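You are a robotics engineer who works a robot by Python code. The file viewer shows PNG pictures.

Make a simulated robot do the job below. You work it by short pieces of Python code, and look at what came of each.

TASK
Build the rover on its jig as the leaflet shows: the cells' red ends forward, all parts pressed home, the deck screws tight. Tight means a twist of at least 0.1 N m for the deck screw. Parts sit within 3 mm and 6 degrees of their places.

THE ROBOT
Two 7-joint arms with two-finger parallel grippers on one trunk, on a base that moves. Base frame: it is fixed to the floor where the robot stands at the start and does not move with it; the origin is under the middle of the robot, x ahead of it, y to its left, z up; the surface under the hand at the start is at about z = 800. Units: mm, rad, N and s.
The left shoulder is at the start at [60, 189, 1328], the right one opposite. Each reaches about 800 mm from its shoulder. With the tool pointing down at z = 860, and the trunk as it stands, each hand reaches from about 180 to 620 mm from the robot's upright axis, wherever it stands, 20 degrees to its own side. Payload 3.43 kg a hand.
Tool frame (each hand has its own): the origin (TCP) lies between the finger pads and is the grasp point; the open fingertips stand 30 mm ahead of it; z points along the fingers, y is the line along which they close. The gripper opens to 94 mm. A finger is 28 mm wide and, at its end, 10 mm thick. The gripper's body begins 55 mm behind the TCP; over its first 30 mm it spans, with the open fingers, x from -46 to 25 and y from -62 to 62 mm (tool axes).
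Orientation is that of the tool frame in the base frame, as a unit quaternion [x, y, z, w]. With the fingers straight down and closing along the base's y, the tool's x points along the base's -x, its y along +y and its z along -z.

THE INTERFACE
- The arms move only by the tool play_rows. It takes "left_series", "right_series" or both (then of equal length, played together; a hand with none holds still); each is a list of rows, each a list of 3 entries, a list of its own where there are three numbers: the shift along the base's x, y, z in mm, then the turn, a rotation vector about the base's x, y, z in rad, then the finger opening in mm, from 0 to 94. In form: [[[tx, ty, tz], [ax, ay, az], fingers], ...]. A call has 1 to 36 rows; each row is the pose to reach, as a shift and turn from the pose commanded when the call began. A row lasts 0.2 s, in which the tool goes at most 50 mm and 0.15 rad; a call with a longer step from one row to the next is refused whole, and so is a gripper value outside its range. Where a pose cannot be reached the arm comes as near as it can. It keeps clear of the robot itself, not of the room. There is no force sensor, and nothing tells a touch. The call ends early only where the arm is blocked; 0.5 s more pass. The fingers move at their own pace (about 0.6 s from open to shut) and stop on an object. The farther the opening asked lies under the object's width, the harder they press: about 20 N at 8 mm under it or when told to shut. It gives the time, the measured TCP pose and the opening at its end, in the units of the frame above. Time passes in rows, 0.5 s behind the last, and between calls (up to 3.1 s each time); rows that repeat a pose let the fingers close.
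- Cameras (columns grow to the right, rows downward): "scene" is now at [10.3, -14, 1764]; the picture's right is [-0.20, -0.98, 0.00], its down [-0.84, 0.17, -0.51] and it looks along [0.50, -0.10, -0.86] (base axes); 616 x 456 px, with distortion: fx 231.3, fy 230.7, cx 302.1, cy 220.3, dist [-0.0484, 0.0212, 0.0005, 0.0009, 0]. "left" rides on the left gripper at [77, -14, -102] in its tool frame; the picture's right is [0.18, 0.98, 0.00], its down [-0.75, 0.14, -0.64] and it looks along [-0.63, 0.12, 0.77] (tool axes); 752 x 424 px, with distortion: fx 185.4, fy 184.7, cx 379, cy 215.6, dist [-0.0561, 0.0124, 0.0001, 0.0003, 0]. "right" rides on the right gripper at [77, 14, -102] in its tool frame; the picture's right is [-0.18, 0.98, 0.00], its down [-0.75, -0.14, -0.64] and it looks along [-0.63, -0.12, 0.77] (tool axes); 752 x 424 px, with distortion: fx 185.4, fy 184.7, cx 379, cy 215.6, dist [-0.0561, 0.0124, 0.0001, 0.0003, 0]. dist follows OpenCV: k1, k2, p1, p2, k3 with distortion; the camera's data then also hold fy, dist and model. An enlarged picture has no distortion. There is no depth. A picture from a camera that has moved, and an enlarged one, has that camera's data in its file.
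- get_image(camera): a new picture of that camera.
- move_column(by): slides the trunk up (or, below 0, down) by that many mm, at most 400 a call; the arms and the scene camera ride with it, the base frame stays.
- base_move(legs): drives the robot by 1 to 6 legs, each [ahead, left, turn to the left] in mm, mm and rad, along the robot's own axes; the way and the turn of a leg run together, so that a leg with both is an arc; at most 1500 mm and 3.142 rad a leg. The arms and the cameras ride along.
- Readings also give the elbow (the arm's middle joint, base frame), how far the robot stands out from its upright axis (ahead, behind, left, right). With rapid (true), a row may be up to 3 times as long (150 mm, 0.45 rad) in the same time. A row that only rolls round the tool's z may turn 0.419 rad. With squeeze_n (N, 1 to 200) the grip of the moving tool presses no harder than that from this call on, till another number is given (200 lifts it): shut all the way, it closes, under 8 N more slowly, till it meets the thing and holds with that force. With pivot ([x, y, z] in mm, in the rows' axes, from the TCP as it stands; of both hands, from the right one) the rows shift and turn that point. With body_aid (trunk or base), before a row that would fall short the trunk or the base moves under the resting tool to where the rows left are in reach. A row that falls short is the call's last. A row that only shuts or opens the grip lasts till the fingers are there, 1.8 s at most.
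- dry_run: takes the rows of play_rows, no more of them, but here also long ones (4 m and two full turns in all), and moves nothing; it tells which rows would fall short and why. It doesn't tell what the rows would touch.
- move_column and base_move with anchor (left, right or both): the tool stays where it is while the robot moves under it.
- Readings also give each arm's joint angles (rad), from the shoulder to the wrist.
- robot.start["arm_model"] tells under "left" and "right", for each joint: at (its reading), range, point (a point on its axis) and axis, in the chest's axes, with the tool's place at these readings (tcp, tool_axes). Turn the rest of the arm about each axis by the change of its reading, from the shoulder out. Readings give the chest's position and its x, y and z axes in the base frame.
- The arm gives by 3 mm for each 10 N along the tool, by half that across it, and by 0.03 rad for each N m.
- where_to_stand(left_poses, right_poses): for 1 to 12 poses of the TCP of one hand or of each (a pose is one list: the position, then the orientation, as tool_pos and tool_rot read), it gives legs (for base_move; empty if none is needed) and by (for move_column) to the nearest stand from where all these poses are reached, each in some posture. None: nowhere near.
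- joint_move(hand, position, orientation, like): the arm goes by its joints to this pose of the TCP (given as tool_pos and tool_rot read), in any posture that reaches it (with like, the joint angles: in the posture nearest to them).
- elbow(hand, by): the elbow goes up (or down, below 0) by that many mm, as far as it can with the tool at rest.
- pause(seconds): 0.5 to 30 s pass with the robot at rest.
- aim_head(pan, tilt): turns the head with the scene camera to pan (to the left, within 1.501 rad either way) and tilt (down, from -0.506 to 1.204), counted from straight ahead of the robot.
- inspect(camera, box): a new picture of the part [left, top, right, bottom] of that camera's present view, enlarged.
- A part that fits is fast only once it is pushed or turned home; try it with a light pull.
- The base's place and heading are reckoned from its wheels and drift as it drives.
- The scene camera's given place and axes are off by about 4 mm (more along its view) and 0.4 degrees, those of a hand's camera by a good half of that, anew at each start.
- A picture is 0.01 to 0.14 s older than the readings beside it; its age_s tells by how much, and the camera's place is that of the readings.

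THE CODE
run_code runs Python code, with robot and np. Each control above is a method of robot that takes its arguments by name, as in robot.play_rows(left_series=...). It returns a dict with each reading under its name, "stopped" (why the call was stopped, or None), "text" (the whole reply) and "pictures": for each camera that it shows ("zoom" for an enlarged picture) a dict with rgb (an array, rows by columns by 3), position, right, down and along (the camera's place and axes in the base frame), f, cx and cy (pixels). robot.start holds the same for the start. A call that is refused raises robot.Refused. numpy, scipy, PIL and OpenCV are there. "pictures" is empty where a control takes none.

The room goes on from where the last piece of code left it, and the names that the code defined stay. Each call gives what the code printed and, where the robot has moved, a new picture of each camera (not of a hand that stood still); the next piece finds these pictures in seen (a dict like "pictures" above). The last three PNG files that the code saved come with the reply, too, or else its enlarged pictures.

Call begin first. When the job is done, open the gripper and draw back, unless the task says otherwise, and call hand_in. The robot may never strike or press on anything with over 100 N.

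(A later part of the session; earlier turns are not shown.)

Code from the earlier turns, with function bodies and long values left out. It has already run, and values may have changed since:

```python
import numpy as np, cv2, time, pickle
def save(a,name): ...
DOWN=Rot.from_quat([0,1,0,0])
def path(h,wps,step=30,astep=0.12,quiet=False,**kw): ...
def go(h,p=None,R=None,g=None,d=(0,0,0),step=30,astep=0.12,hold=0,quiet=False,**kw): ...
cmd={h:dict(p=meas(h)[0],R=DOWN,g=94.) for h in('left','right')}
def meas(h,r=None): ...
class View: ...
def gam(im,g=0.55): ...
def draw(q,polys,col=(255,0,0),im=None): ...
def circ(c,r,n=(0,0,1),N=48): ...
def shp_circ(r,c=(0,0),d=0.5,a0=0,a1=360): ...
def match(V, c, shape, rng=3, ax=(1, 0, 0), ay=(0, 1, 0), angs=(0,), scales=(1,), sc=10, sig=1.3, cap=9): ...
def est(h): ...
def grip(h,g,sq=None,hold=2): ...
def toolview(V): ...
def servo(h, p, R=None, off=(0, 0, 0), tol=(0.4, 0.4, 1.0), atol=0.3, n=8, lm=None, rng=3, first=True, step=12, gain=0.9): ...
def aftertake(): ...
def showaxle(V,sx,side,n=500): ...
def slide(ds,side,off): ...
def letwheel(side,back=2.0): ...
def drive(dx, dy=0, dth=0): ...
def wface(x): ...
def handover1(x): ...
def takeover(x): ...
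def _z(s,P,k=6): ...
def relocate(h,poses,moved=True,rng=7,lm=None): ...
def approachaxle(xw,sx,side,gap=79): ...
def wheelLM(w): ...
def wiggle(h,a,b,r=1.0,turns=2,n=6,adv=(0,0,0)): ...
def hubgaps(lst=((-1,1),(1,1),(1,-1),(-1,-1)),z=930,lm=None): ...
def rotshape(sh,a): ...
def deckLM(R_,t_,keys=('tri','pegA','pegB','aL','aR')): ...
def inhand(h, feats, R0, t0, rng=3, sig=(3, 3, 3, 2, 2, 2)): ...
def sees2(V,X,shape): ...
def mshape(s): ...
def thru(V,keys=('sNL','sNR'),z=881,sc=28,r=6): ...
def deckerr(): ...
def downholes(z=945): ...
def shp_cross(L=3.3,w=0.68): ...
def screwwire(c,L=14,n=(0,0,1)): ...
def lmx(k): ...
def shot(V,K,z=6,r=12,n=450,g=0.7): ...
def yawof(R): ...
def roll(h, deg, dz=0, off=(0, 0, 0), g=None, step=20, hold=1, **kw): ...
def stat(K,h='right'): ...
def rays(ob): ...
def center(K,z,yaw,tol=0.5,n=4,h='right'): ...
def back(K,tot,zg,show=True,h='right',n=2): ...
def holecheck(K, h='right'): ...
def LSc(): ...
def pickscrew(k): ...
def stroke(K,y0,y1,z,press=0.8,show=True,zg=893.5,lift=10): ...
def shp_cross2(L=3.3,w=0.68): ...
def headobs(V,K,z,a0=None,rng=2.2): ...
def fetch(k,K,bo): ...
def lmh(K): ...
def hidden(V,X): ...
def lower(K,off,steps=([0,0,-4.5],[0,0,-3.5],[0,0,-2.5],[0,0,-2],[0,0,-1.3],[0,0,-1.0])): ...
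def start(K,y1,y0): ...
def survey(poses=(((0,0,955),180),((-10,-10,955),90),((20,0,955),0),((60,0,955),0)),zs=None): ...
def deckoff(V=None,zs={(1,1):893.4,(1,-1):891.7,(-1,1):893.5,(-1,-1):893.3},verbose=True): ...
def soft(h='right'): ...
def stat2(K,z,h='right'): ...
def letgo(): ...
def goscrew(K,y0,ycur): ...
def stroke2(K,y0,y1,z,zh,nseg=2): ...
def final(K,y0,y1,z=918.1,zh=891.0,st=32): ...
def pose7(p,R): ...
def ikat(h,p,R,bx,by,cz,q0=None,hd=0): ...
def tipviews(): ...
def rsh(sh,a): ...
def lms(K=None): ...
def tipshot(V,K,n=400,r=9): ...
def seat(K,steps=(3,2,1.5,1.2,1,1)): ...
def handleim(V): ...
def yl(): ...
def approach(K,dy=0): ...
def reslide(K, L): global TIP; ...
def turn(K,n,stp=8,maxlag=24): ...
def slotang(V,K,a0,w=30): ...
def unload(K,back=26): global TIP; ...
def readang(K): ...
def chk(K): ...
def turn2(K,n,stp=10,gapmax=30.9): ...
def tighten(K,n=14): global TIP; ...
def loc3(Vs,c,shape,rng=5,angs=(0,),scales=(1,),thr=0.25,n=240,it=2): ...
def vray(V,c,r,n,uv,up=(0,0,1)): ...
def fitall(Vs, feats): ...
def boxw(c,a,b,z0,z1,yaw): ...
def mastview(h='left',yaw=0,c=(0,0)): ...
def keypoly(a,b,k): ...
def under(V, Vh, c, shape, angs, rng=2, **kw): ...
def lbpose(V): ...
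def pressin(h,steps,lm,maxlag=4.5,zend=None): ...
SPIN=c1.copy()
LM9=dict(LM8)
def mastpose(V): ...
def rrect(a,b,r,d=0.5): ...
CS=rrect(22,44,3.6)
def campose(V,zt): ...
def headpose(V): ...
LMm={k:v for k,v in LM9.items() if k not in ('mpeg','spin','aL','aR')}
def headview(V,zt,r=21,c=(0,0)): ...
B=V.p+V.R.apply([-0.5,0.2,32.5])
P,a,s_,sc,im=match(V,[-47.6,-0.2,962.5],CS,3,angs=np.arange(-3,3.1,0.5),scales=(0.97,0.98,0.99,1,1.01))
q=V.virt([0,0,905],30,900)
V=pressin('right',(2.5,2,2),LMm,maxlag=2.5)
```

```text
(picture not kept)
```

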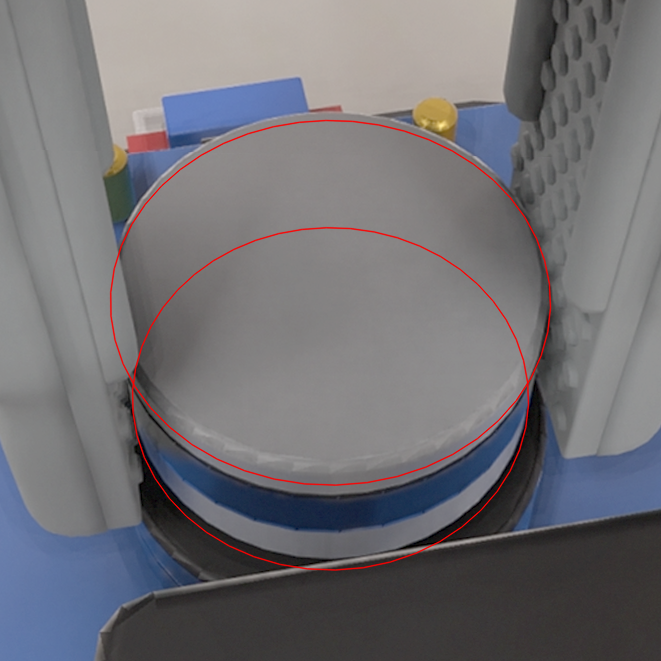

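```python
go('right',d=[0,0,5.5],step=4,free=False,quiet=True)
go('left',p=[25,300,1085],R=DOWN,free=False)
VL=View('left')
VL.cover([[6+x,0,z] for x in (-20,20) for z in (895,930)],6,70)
q=VL.virt([6,0,912],42,900)
save(gam(q,0.6),'a.png')
print(VL.o, meas('right')[0])
```

```text
left meas [  25.03  302.22 1086.66] err [0.03 2.22 1.66] roterr(deg) [0.13 0.1  0.27] gap 89.3 stopped None t 2611.2
[ -48.39  287.12 1188.03] [  6.66  -1.34 948.46]
at 2612 s; pictures: scene, right, left, n.png, a.png
```

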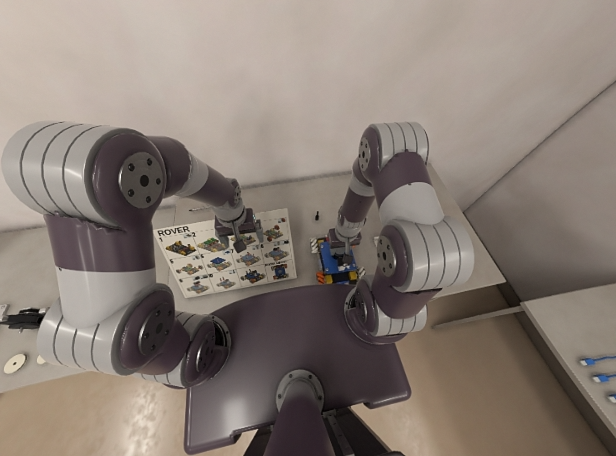

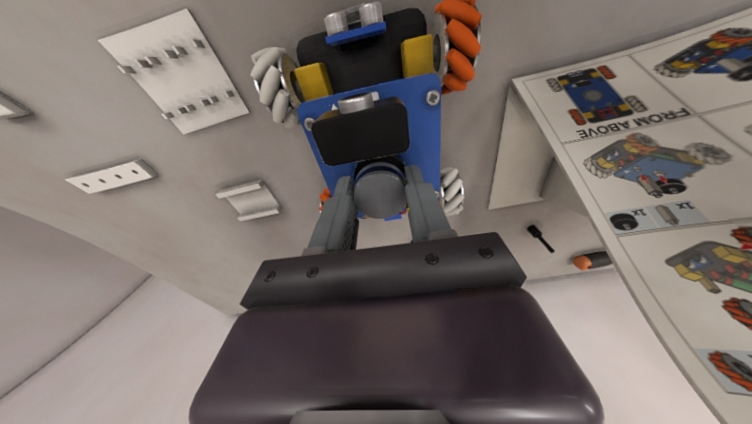

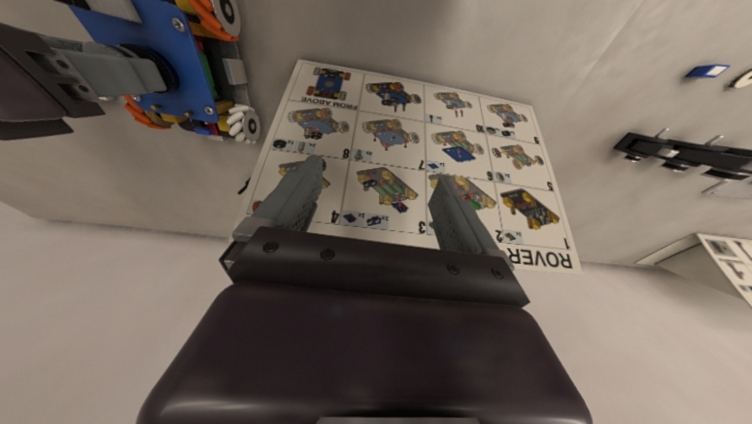

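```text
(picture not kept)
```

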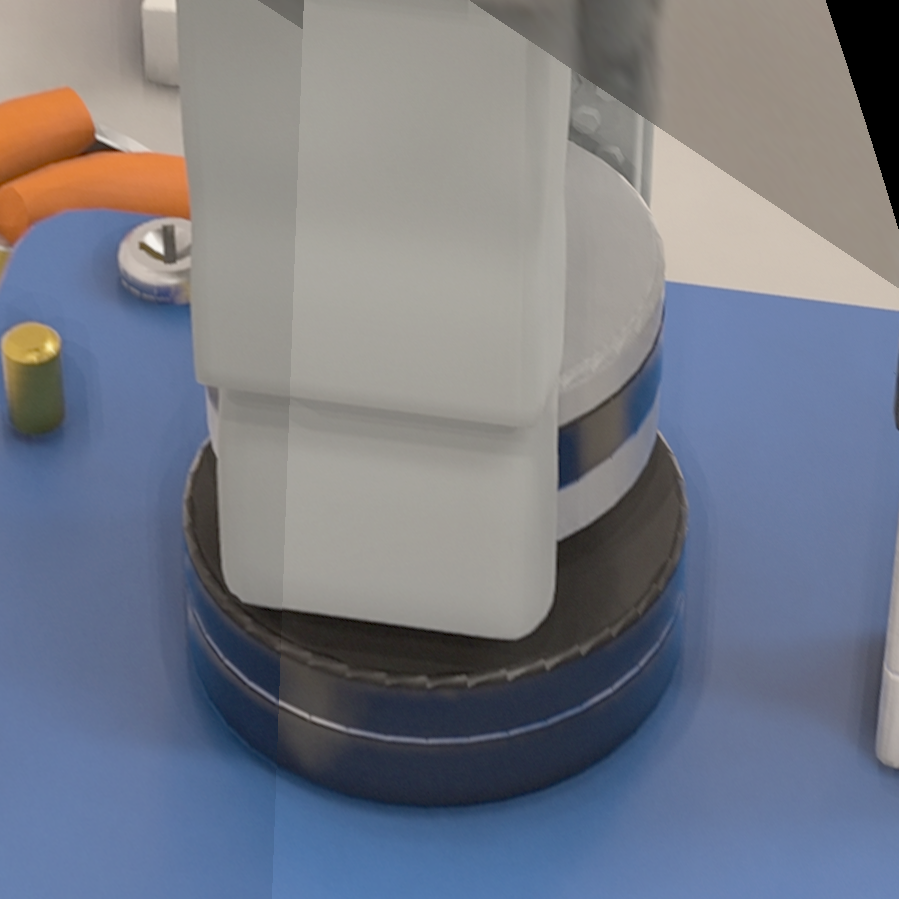

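```python
def baseview():
    V=View('right')
    V.cover([V.p+V.R.apply([x,y,40]) for x in (-5,15) for y in (-15,15)],6,70); U=toolview(V)
    return V,U
V,U=baseview()
zb=903.5-V.p[2]
for r in (23,23.5,24):
    P,a,s_,sc,im=match(U,[0.5,0,zb],shp_circ(r),2.5); print(r,P,sc)
q=U.virt([0.5,0.2,-38],30,1000)
save(draw(q,[circ(np.array([0.5,0.2,zb]),23.6),circ(np.array([0.5,0.2,-32]),21)],im=gam(q,0.5)),'a.png')
print(V.p)
```

```text
23 [ -0.18  -0.09 -45.43] 0.17055575549602509
23.5 [  0.76  -0.16 -45.43] 0.16958555579185486
24 [  1.     0.42 -45.43] 0.1633736789226532
[  6.79  -1.25 948.93]
at 2612 s; pictures: scene, n.png, a.png
```

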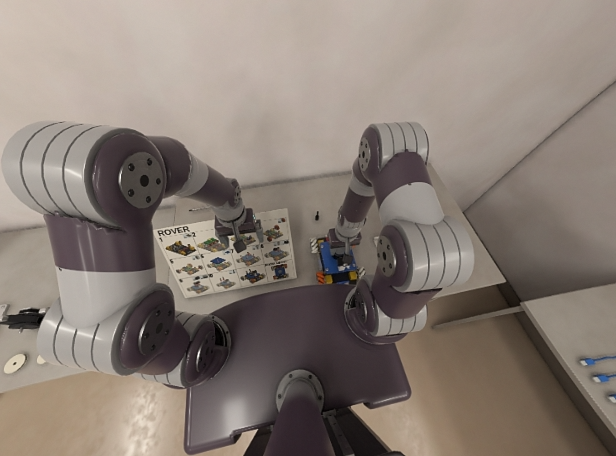

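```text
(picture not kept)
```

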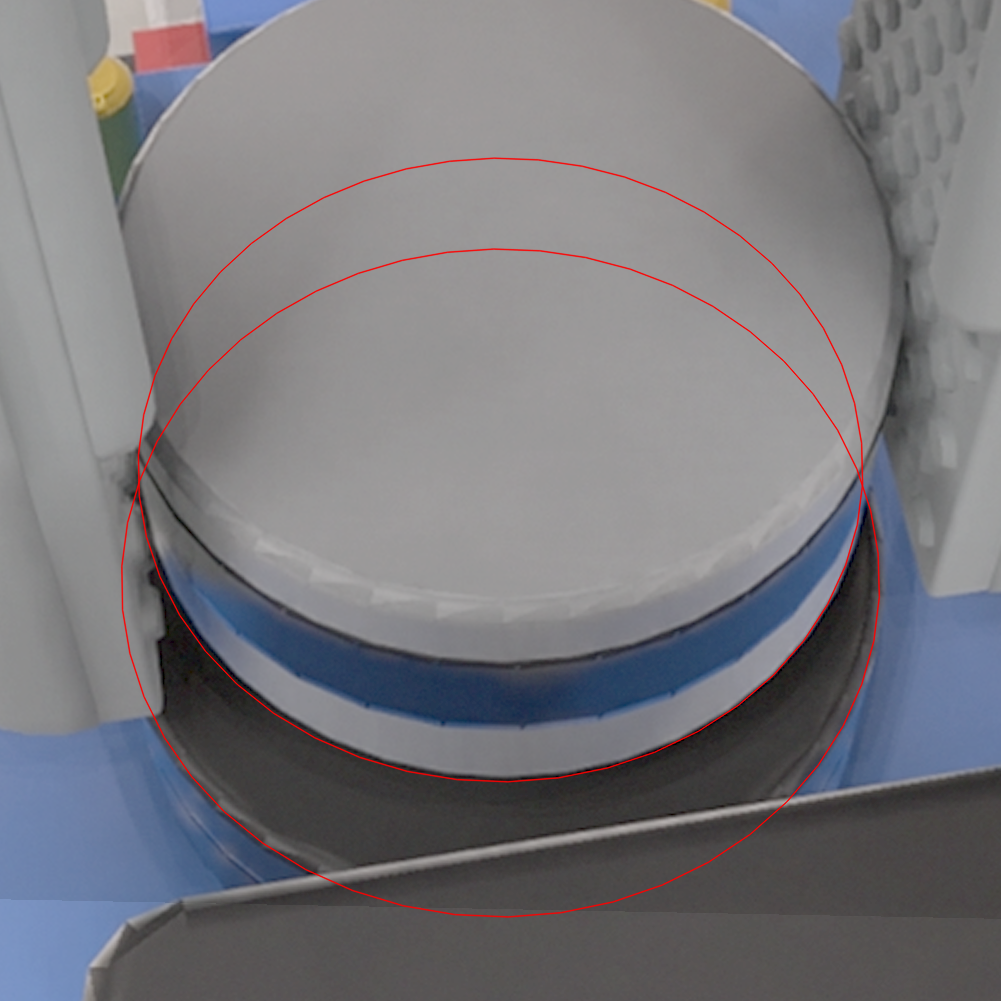

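```python
print(cmd['right']['p'], est('right')[0])
def both():
    V,U=baseview(); zb=903.5-V.p[2]
    q=U.virt([0.5,0.2,-38],30,800)
    a=draw(q,[circ(np.array([0.5,0.2,zb]),23.8),circ(np.array([0.5,0.05,-32]),21)],im=gam(q,0.5))
    VL=View('left'); VL.cover([[6,0,912]],6,70); VL.cover([[6+x,0,z] for x in (-20,20) for z in (900,925)],6,40)
    b=gam(VL.virt([6.8,0,912],32,800),0.6)
    print('right at',V.p,'cmd',cmd['right']['p'],'gap',V.gap)
    save(np.hstack([np.asarray(a),np.asarray(b)]),'a.png')
    return V
go('right',d=[0.8,-0.5,-3.5],step=2,free=False)
V=both()
```

```text
[  5.81  -0.79 948.05] [  6.79  -1.25 948.93]
right meas [  5.87  -0.26 945.86] err [-0.74  1.03  1.31] roterr(deg) [ 0.31  0.15 -0.19] gap 41.1 stopped None t 2613.3
right at [  6.56  -0.23 945.42] cmd [  6.61  -1.29 944.55] gap 41.1
at 2614 s; pictures: scene, n.png, a.png
```

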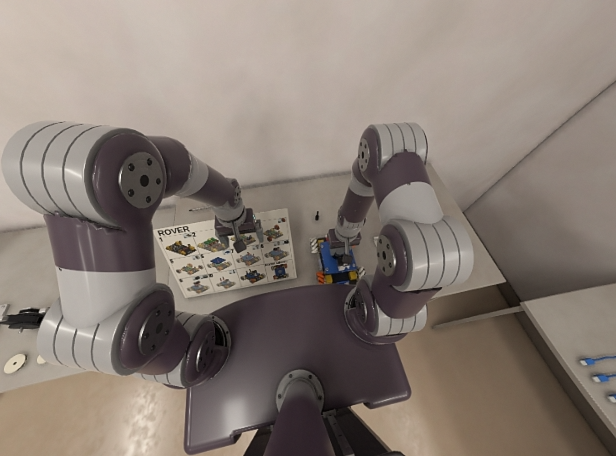

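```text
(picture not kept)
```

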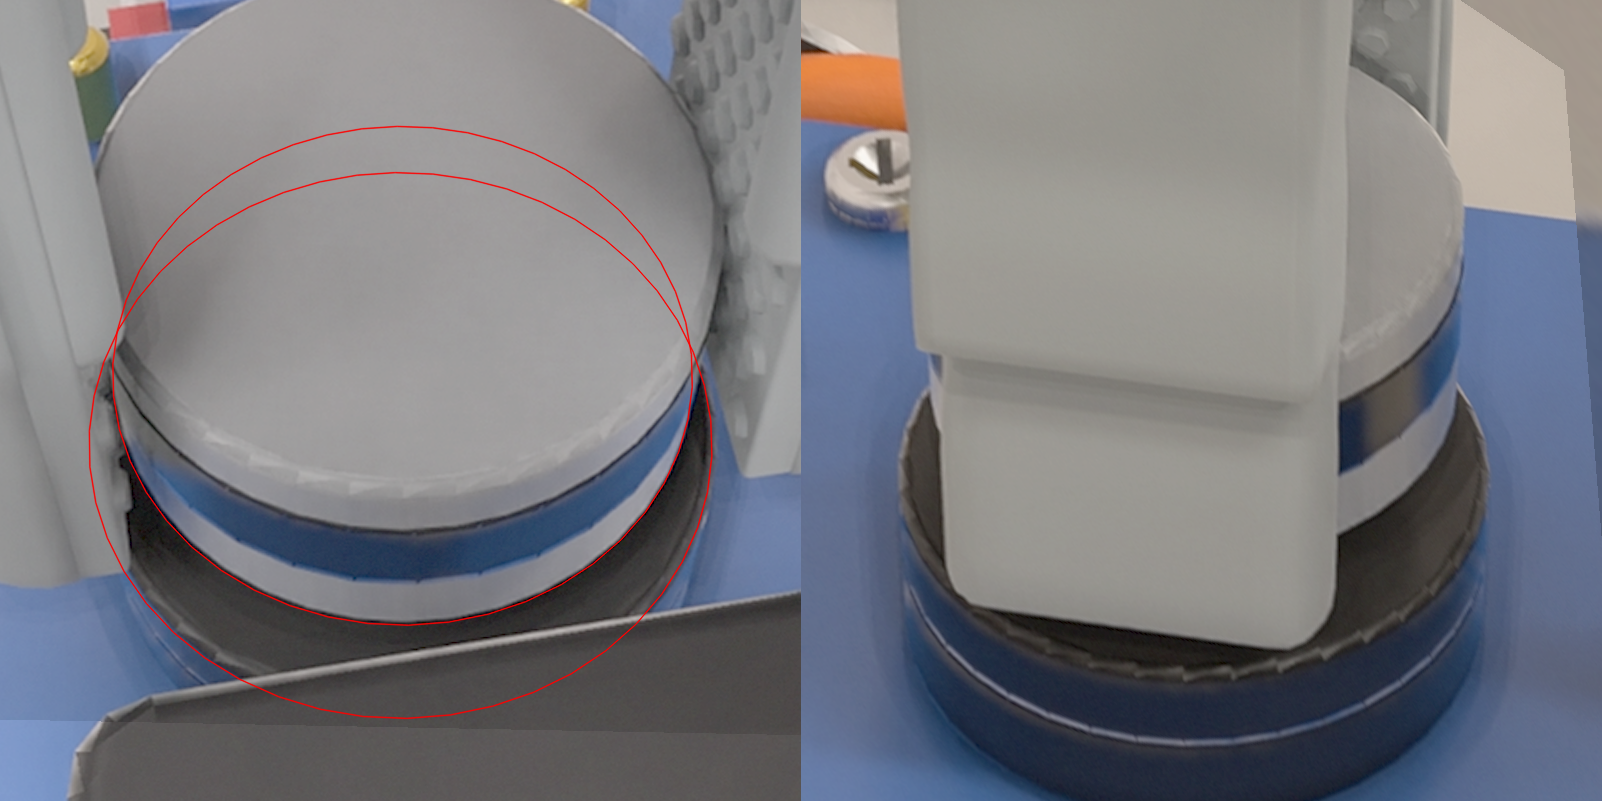

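```python
go('right',d=[0,-0.3,-2],step=2,free=False)
go('right',d=[0,0,-1.5],step=2,free=False)
V=both()
```

```text
right meas [  5.53  -1.41 944.06] err [-1.09  0.18  1.51] roterr(deg) [ 0.3   0.04 -0.19] gap 41.1 stopped None t 2615.0
right meas [  6.13  -1.44 942.46] err [-0.48  0.15  1.41] roterr(deg) [ 0.42  0.14 -0.19] gap 41.1 stopped None t 2615.5
right at [  5.82  -1.69 943.14] cmd [  6.61  -1.59 941.05] gap 41.1
at 2616 s; pictures: scene, n.png, a.png
```

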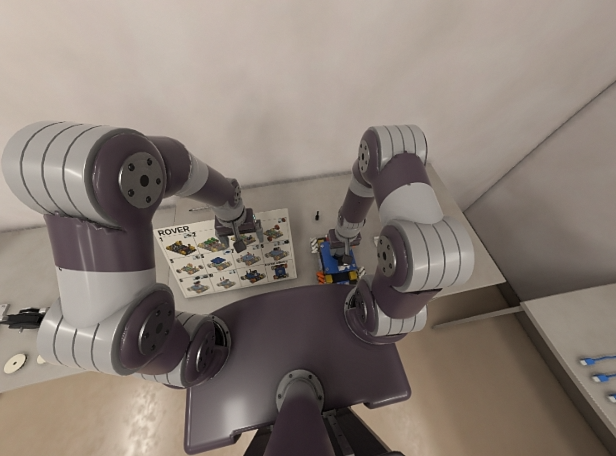

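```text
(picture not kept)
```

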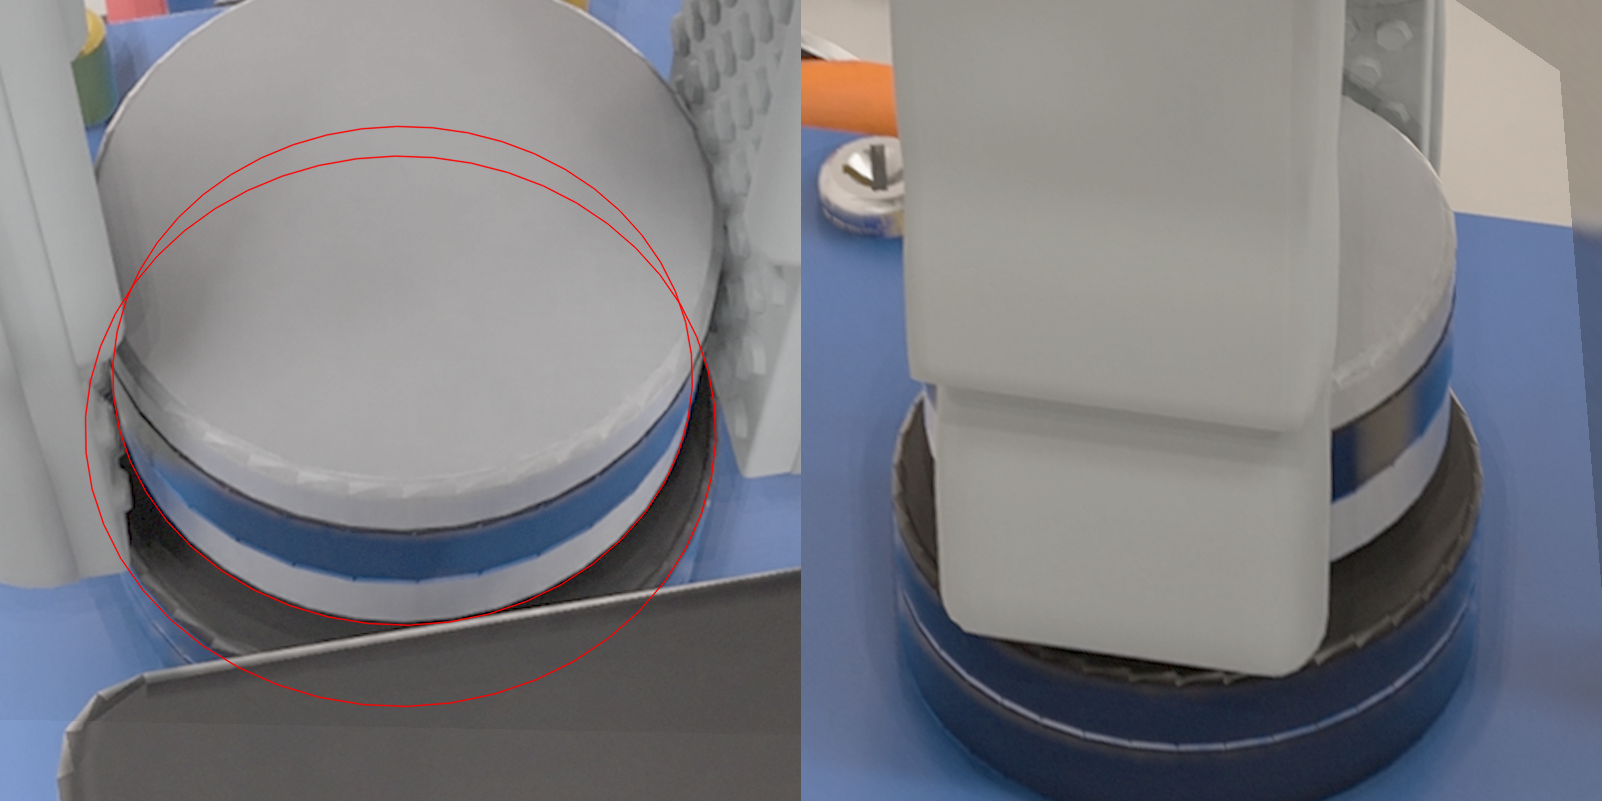

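```python
for d in (2,2,2,1.5,1.5,1.5,1.5):
    go('right',d=[0,0,-d],step=2,free=False,quiet=True)
    V=View('right'); lag=V.p[2]-cmd['right']['p'][2]
    print(V.p,'lag',round(lag,1),V.gap)
    if lag>5.5: break
V=both()
```

```text
[  5.5   -0.79 942.86] lag 3.8 41.1
[  6.45  -0.8  941.  ] lag 3.9 41.1
[  6.77  -0.91 938.88] lag 3.8 41.1
[  6.58  -1.19 938.51] lag 5.0 41.1
[  6.2   -1.03 937.94] lag 5.9 41.1
right at [  6.21  -1.03 937.94] cmd [  6.61  -1.59 932.05] gap 41.1
at 2622 s; pictures: scene, right, n.png, a.png
```

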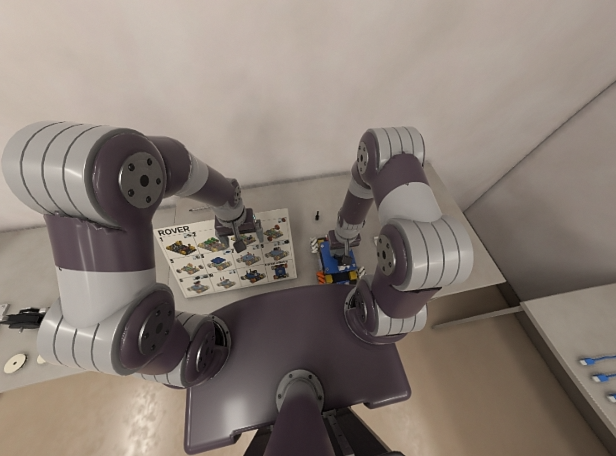

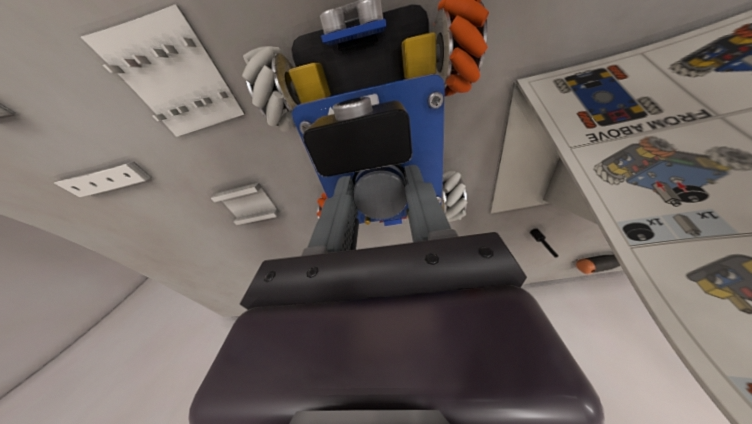

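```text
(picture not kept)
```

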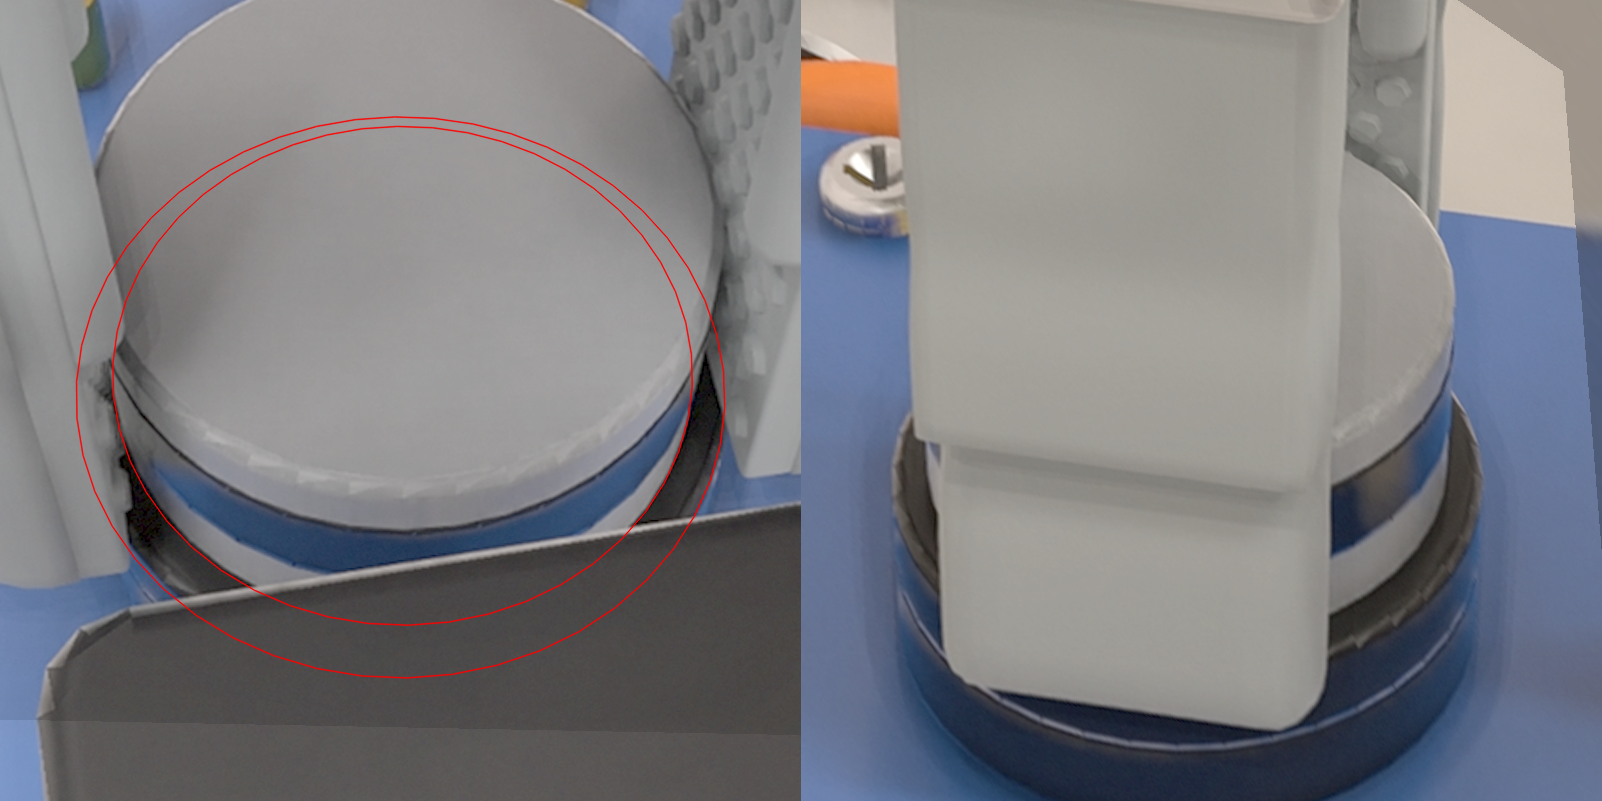

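```python
VLa=View('left'); VLa.cover([[6,0,912]],6,70)
go('right',d=[0,0,-1.7],step=2,free=False,quiet=True)
V=both()
VLb=View('left'); VLb.cover([[6,0,912]],6,70)
a=np.asarray(gam(VLa.virt([-8,0,912],16,700),0.6)); b=np.asarray(gam(VLb.virt([-8,0,912],16,700),0.6))
save(np.hstack([a,b]),'b.png')
```

```text
right at [  6.24  -0.98 937.86] cmd [  6.61  -1.59 930.35] gap 41.1
at 2625 s; pictures: scene, a.png, n.png, b.png
```

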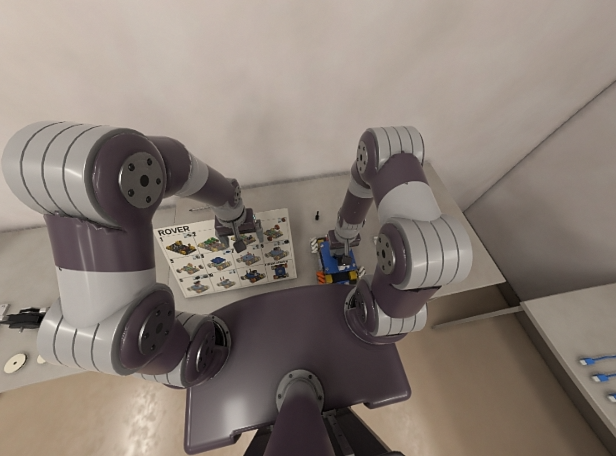

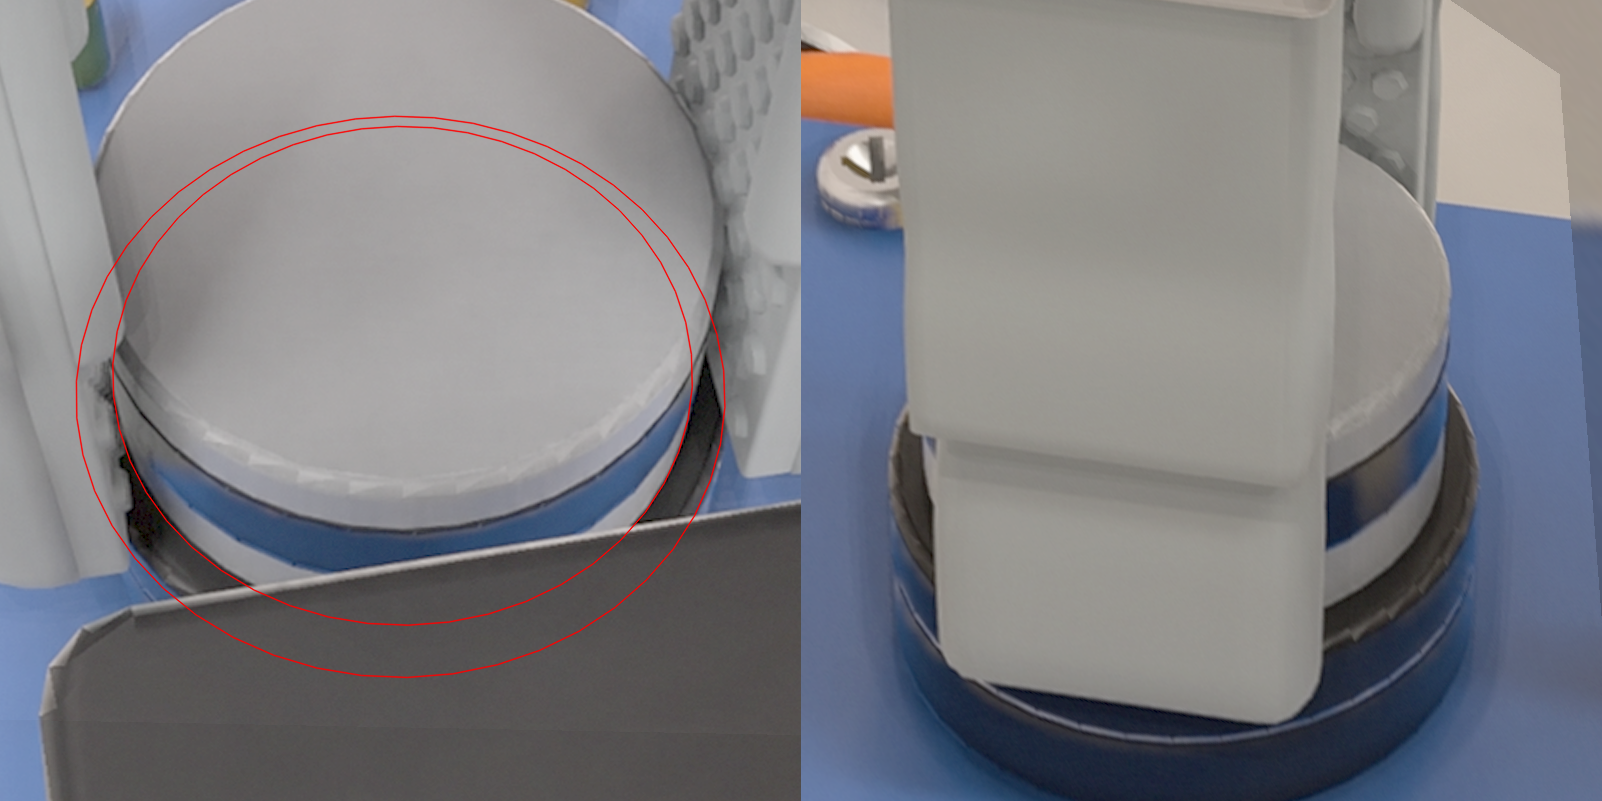

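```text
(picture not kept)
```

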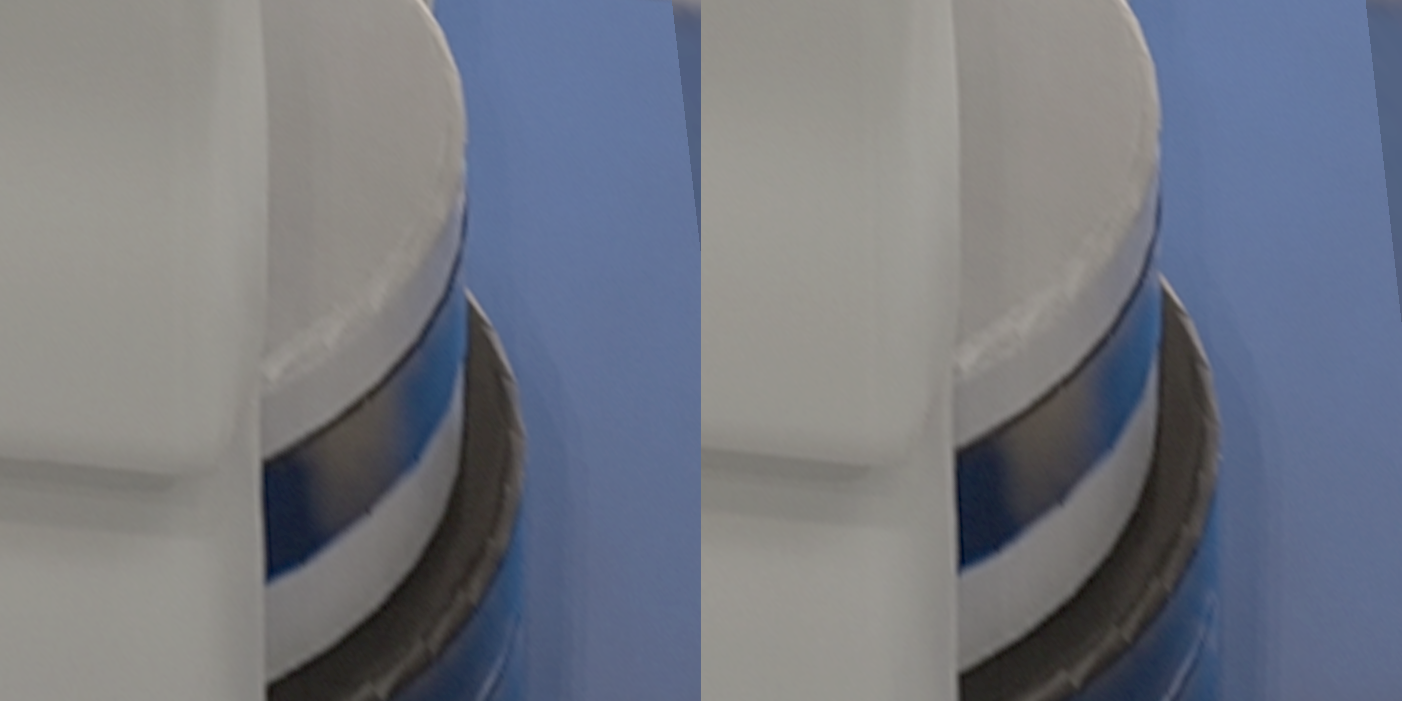

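```python
go('right',d=[0,0.3,6.3],step=3,free=False,quiet=True)
grip('right',58)
go('right',d=[0,0,45],step=12,free=False)
VL=View('left'); VL.cover([[6,0,912]],6,70); VL.cover([[6+x,0,z] for x in (-20,20) for z in (900,925)],6,40)
q=VL.virt([6.8,0,908],30,1000)
save(gam(q,0.6),'a.png')
```

```text
right gap 58.1
right meas [  5.91  -3.53 982.26] err [-0.71 -2.24  0.61] roterr(deg) [ 0.3   0.04 -0.19] gap 58.1 stopped None t 2627.6
at 2628 s; pictures: scene, right, n.png, a.png
```

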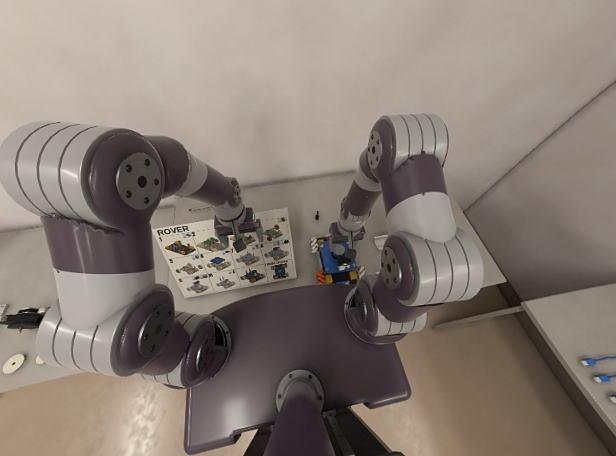

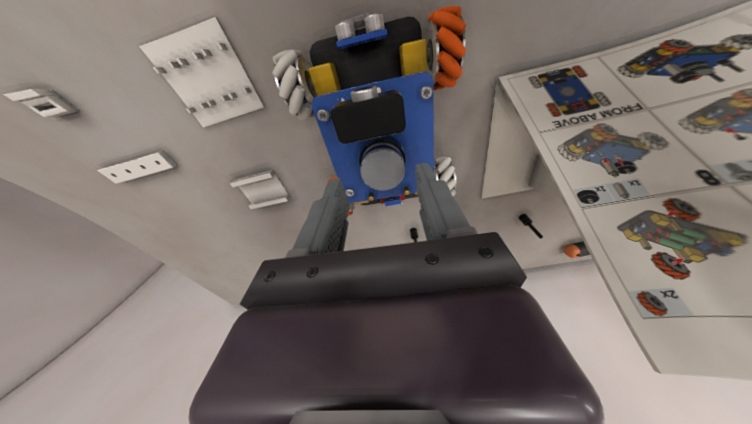

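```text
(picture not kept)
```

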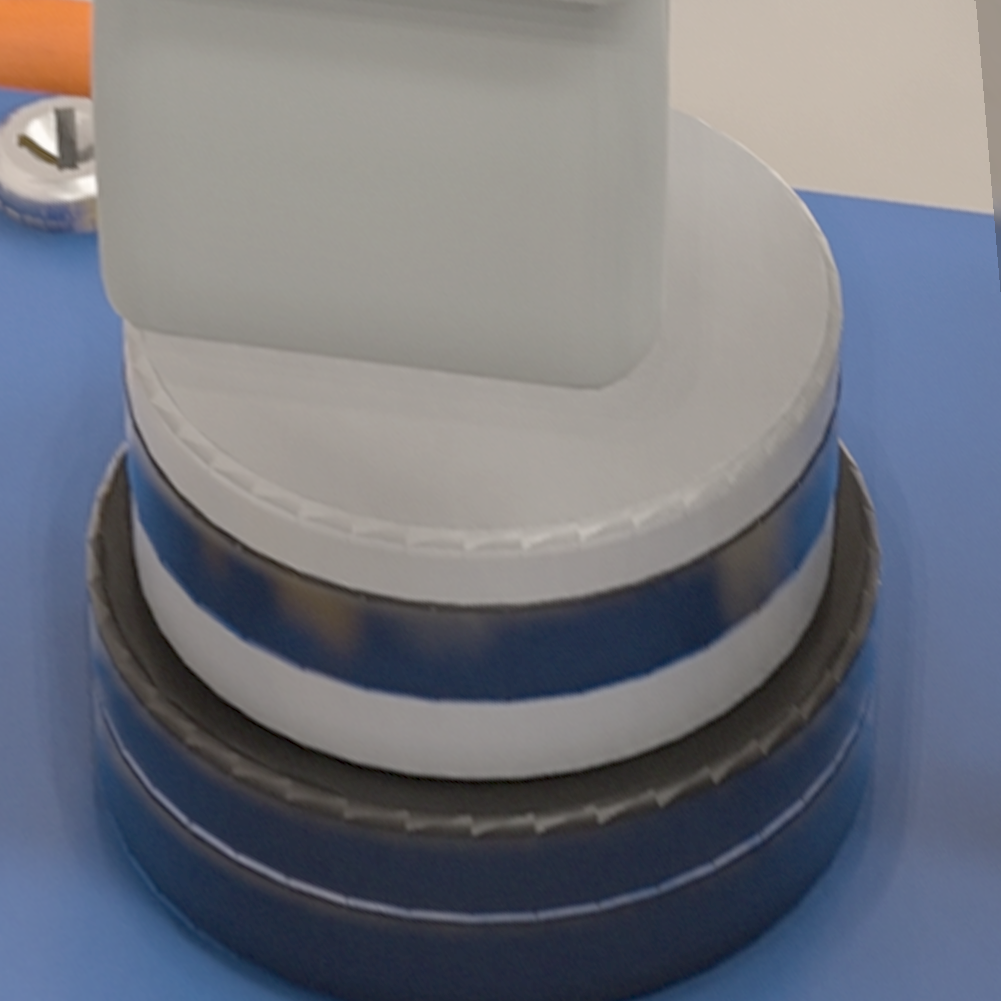

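```python
grip('right',0,sq=200)
go('right',p=[7,-1,962],step=8,free=False)
for d in (4,2,2,2,2,2,2,2):
    go('right',d=[0,0,-d],step=2,free=False,quiet=True)
    V=View('right'); lag=V.p[2]-cmd['right']['p'][2]
    print(V.p,'lag',round(lag,1),V.gap)
    if lag>8.5: break
go('right',d=[0,0,12],step=4,free=False,quiet=True)
go('right',d=[0,0,50],step=15,free=False)
VL=View('left'); VL.cover([[6,0,912]],6,70); VL.cover([[6+x,0,z] for x in (-20,20) for z in (900,925)],6,40)
q=VL.virt([6.8,0,908],30,1000)
save(gam(q,0.6),'a.png')
```

```text
right gap 0.0
right meas [  7.97  -1.92 961.96] err [ 0.97 -0.92 -0.04] roterr(deg) [ 0.25 -0.42 -0.31] gap 0.0 stopped None t 2630.3
[  7.32  -1.2  958.49] lag 0.5 0.0
[  7.61  -0.31 956.02] lag 0.0 0.0
[  7.47  -1.03 955.98] lag 2.0 0.0
[  7.38  -1.02 955.96] lag 4.0 0.0
[  7.57  -1.17 955.65] lag 5.6 0.0
[  7.51  -1.17 955.58] lag 7.6 0.0
[  7.44  -1.16 955.61] lag 9.6 0.0
right meas [   7.02   -1.11 1009.86] err [ 0.02 -0.11  1.86] roterr(deg) [ 0.26 -0.3  -0.19] gap 0.0 stopped None t 2639.2
at 2640 s; pictures: scene, right, n.png, a.png
```

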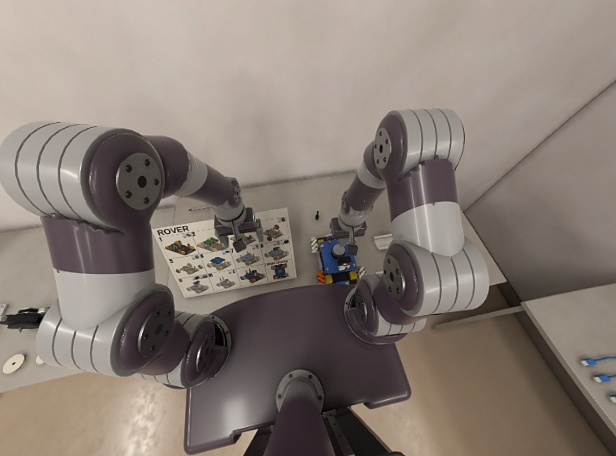

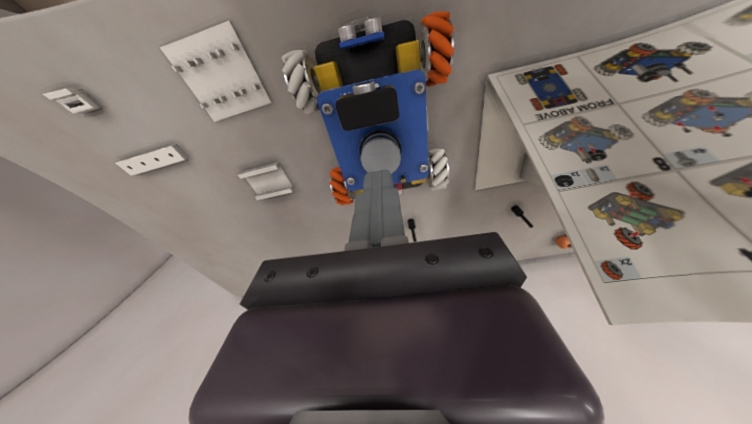

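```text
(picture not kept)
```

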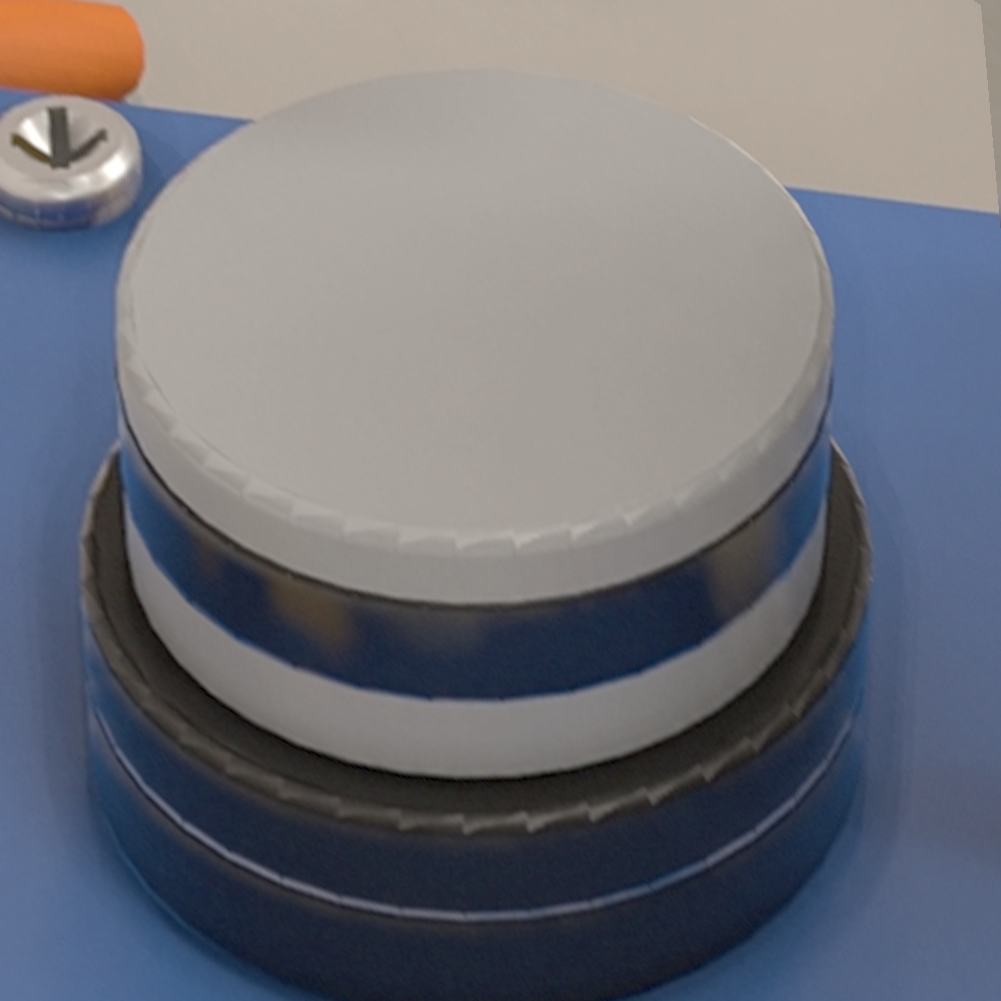

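```python
print(est('right')[0])
path('right',[dict(p=[120,0,1010],g=40),dict(p=[216.5,34.3,920])],step=25,free=False)
Va=View('right'); Va.cover([[216.5,34.3,810],[216.5,34.3,855]],6,70)
def antmodel(B,R=None):
    up=np.array([0,0,1.]) if R is None else R
    return [circ(B,7),circ(B+22*up,7),circ(B+22*up,3.5),circ(B+62*up,3.5)]
q=Va.virt([216.5,34.3,830],35,800)
save(draw(q,antmodel(np.array([216.5,34.3,799.5])),im=gam(q,0.6)),'a.png')
```

```text
[   7.08   -2.13 1009.4 ]
right meas [215.    33.45 918.96] err [-1.5  -0.85 -1.04] roterr(deg) [ 0.17 -0.06 -0.31] gap 39.9 stopped None t 2642.8
at 2643 s; pictures: scene, right, n.png, a.png
```

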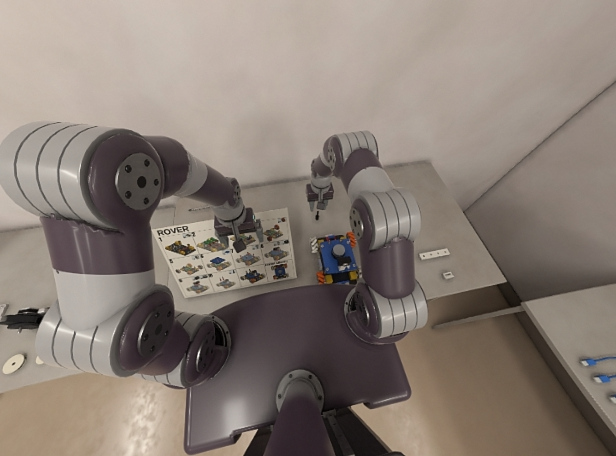

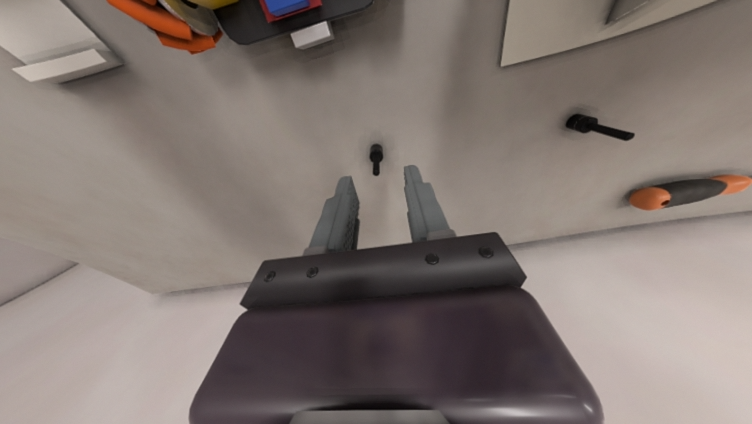

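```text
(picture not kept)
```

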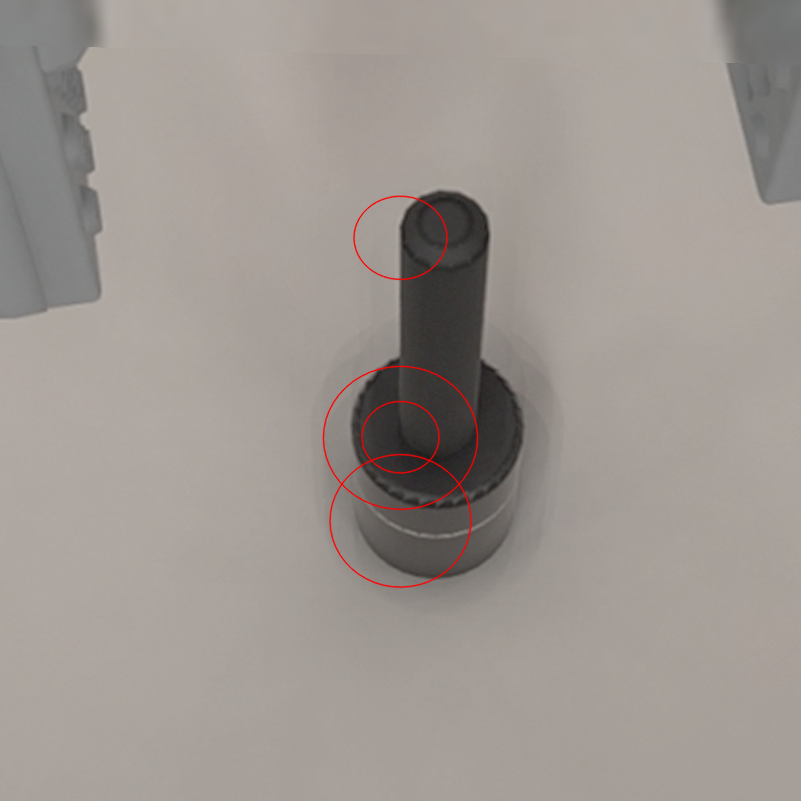

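```python
go('right',p=[217.8,31.0,880],step=15,free=False)
go('right',p=[217.8,31.0,837],step=10,free=False)
def antview(V,c,zb,rb=7.9,n=900):
    V.cover([V.p+V.R.apply([0,0,z]) for z in (-25,0,30)],6,60); U=toolview(V)
    q=U.virt([0,0,-10],36,n)
    B=np.array([c[0],c[1],-zb]); u=np.array([0,0,1.])
    return draw(q,[circ(B,rb),circ(B+21.3*u,rb),circ(B+22*u,3.5),circ(B+61*u,3.5)],im=gam(q,0.55))
V=View('right'); print(V.p,V.gap)
save(antview(V,(0,0),V.p[2]-799.5),'a.png')
```

```text
right meas [216.79  30.73 880.16] err [-1.01 -0.27  0.16] roterr(deg) [ 0.3   0.04 -0.31] gap 39.9 stopped None t 2644.2
right meas [217.73  29.82 838.46] err [-0.07 -1.18  1.46] roterr(deg) [ 0.3   0.04 -0.31] gap 39.9 stopped None t 2645.6
[217.97  30.45 838.63] 39.9
at 2646 s; pictures: scene, right, n.png, a.png
```

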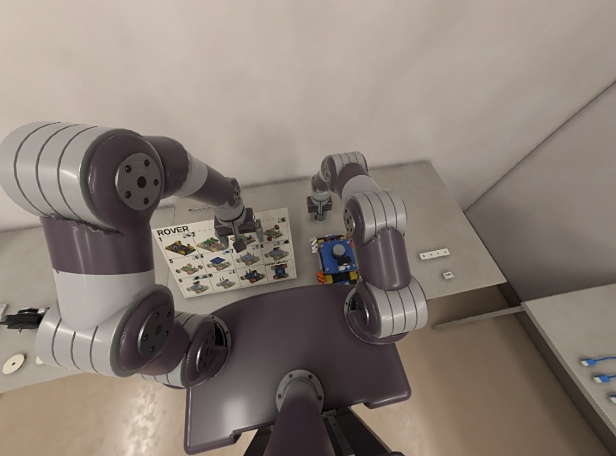

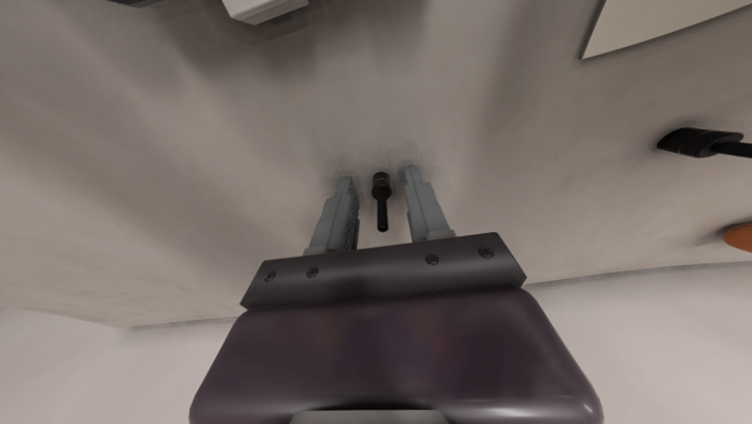

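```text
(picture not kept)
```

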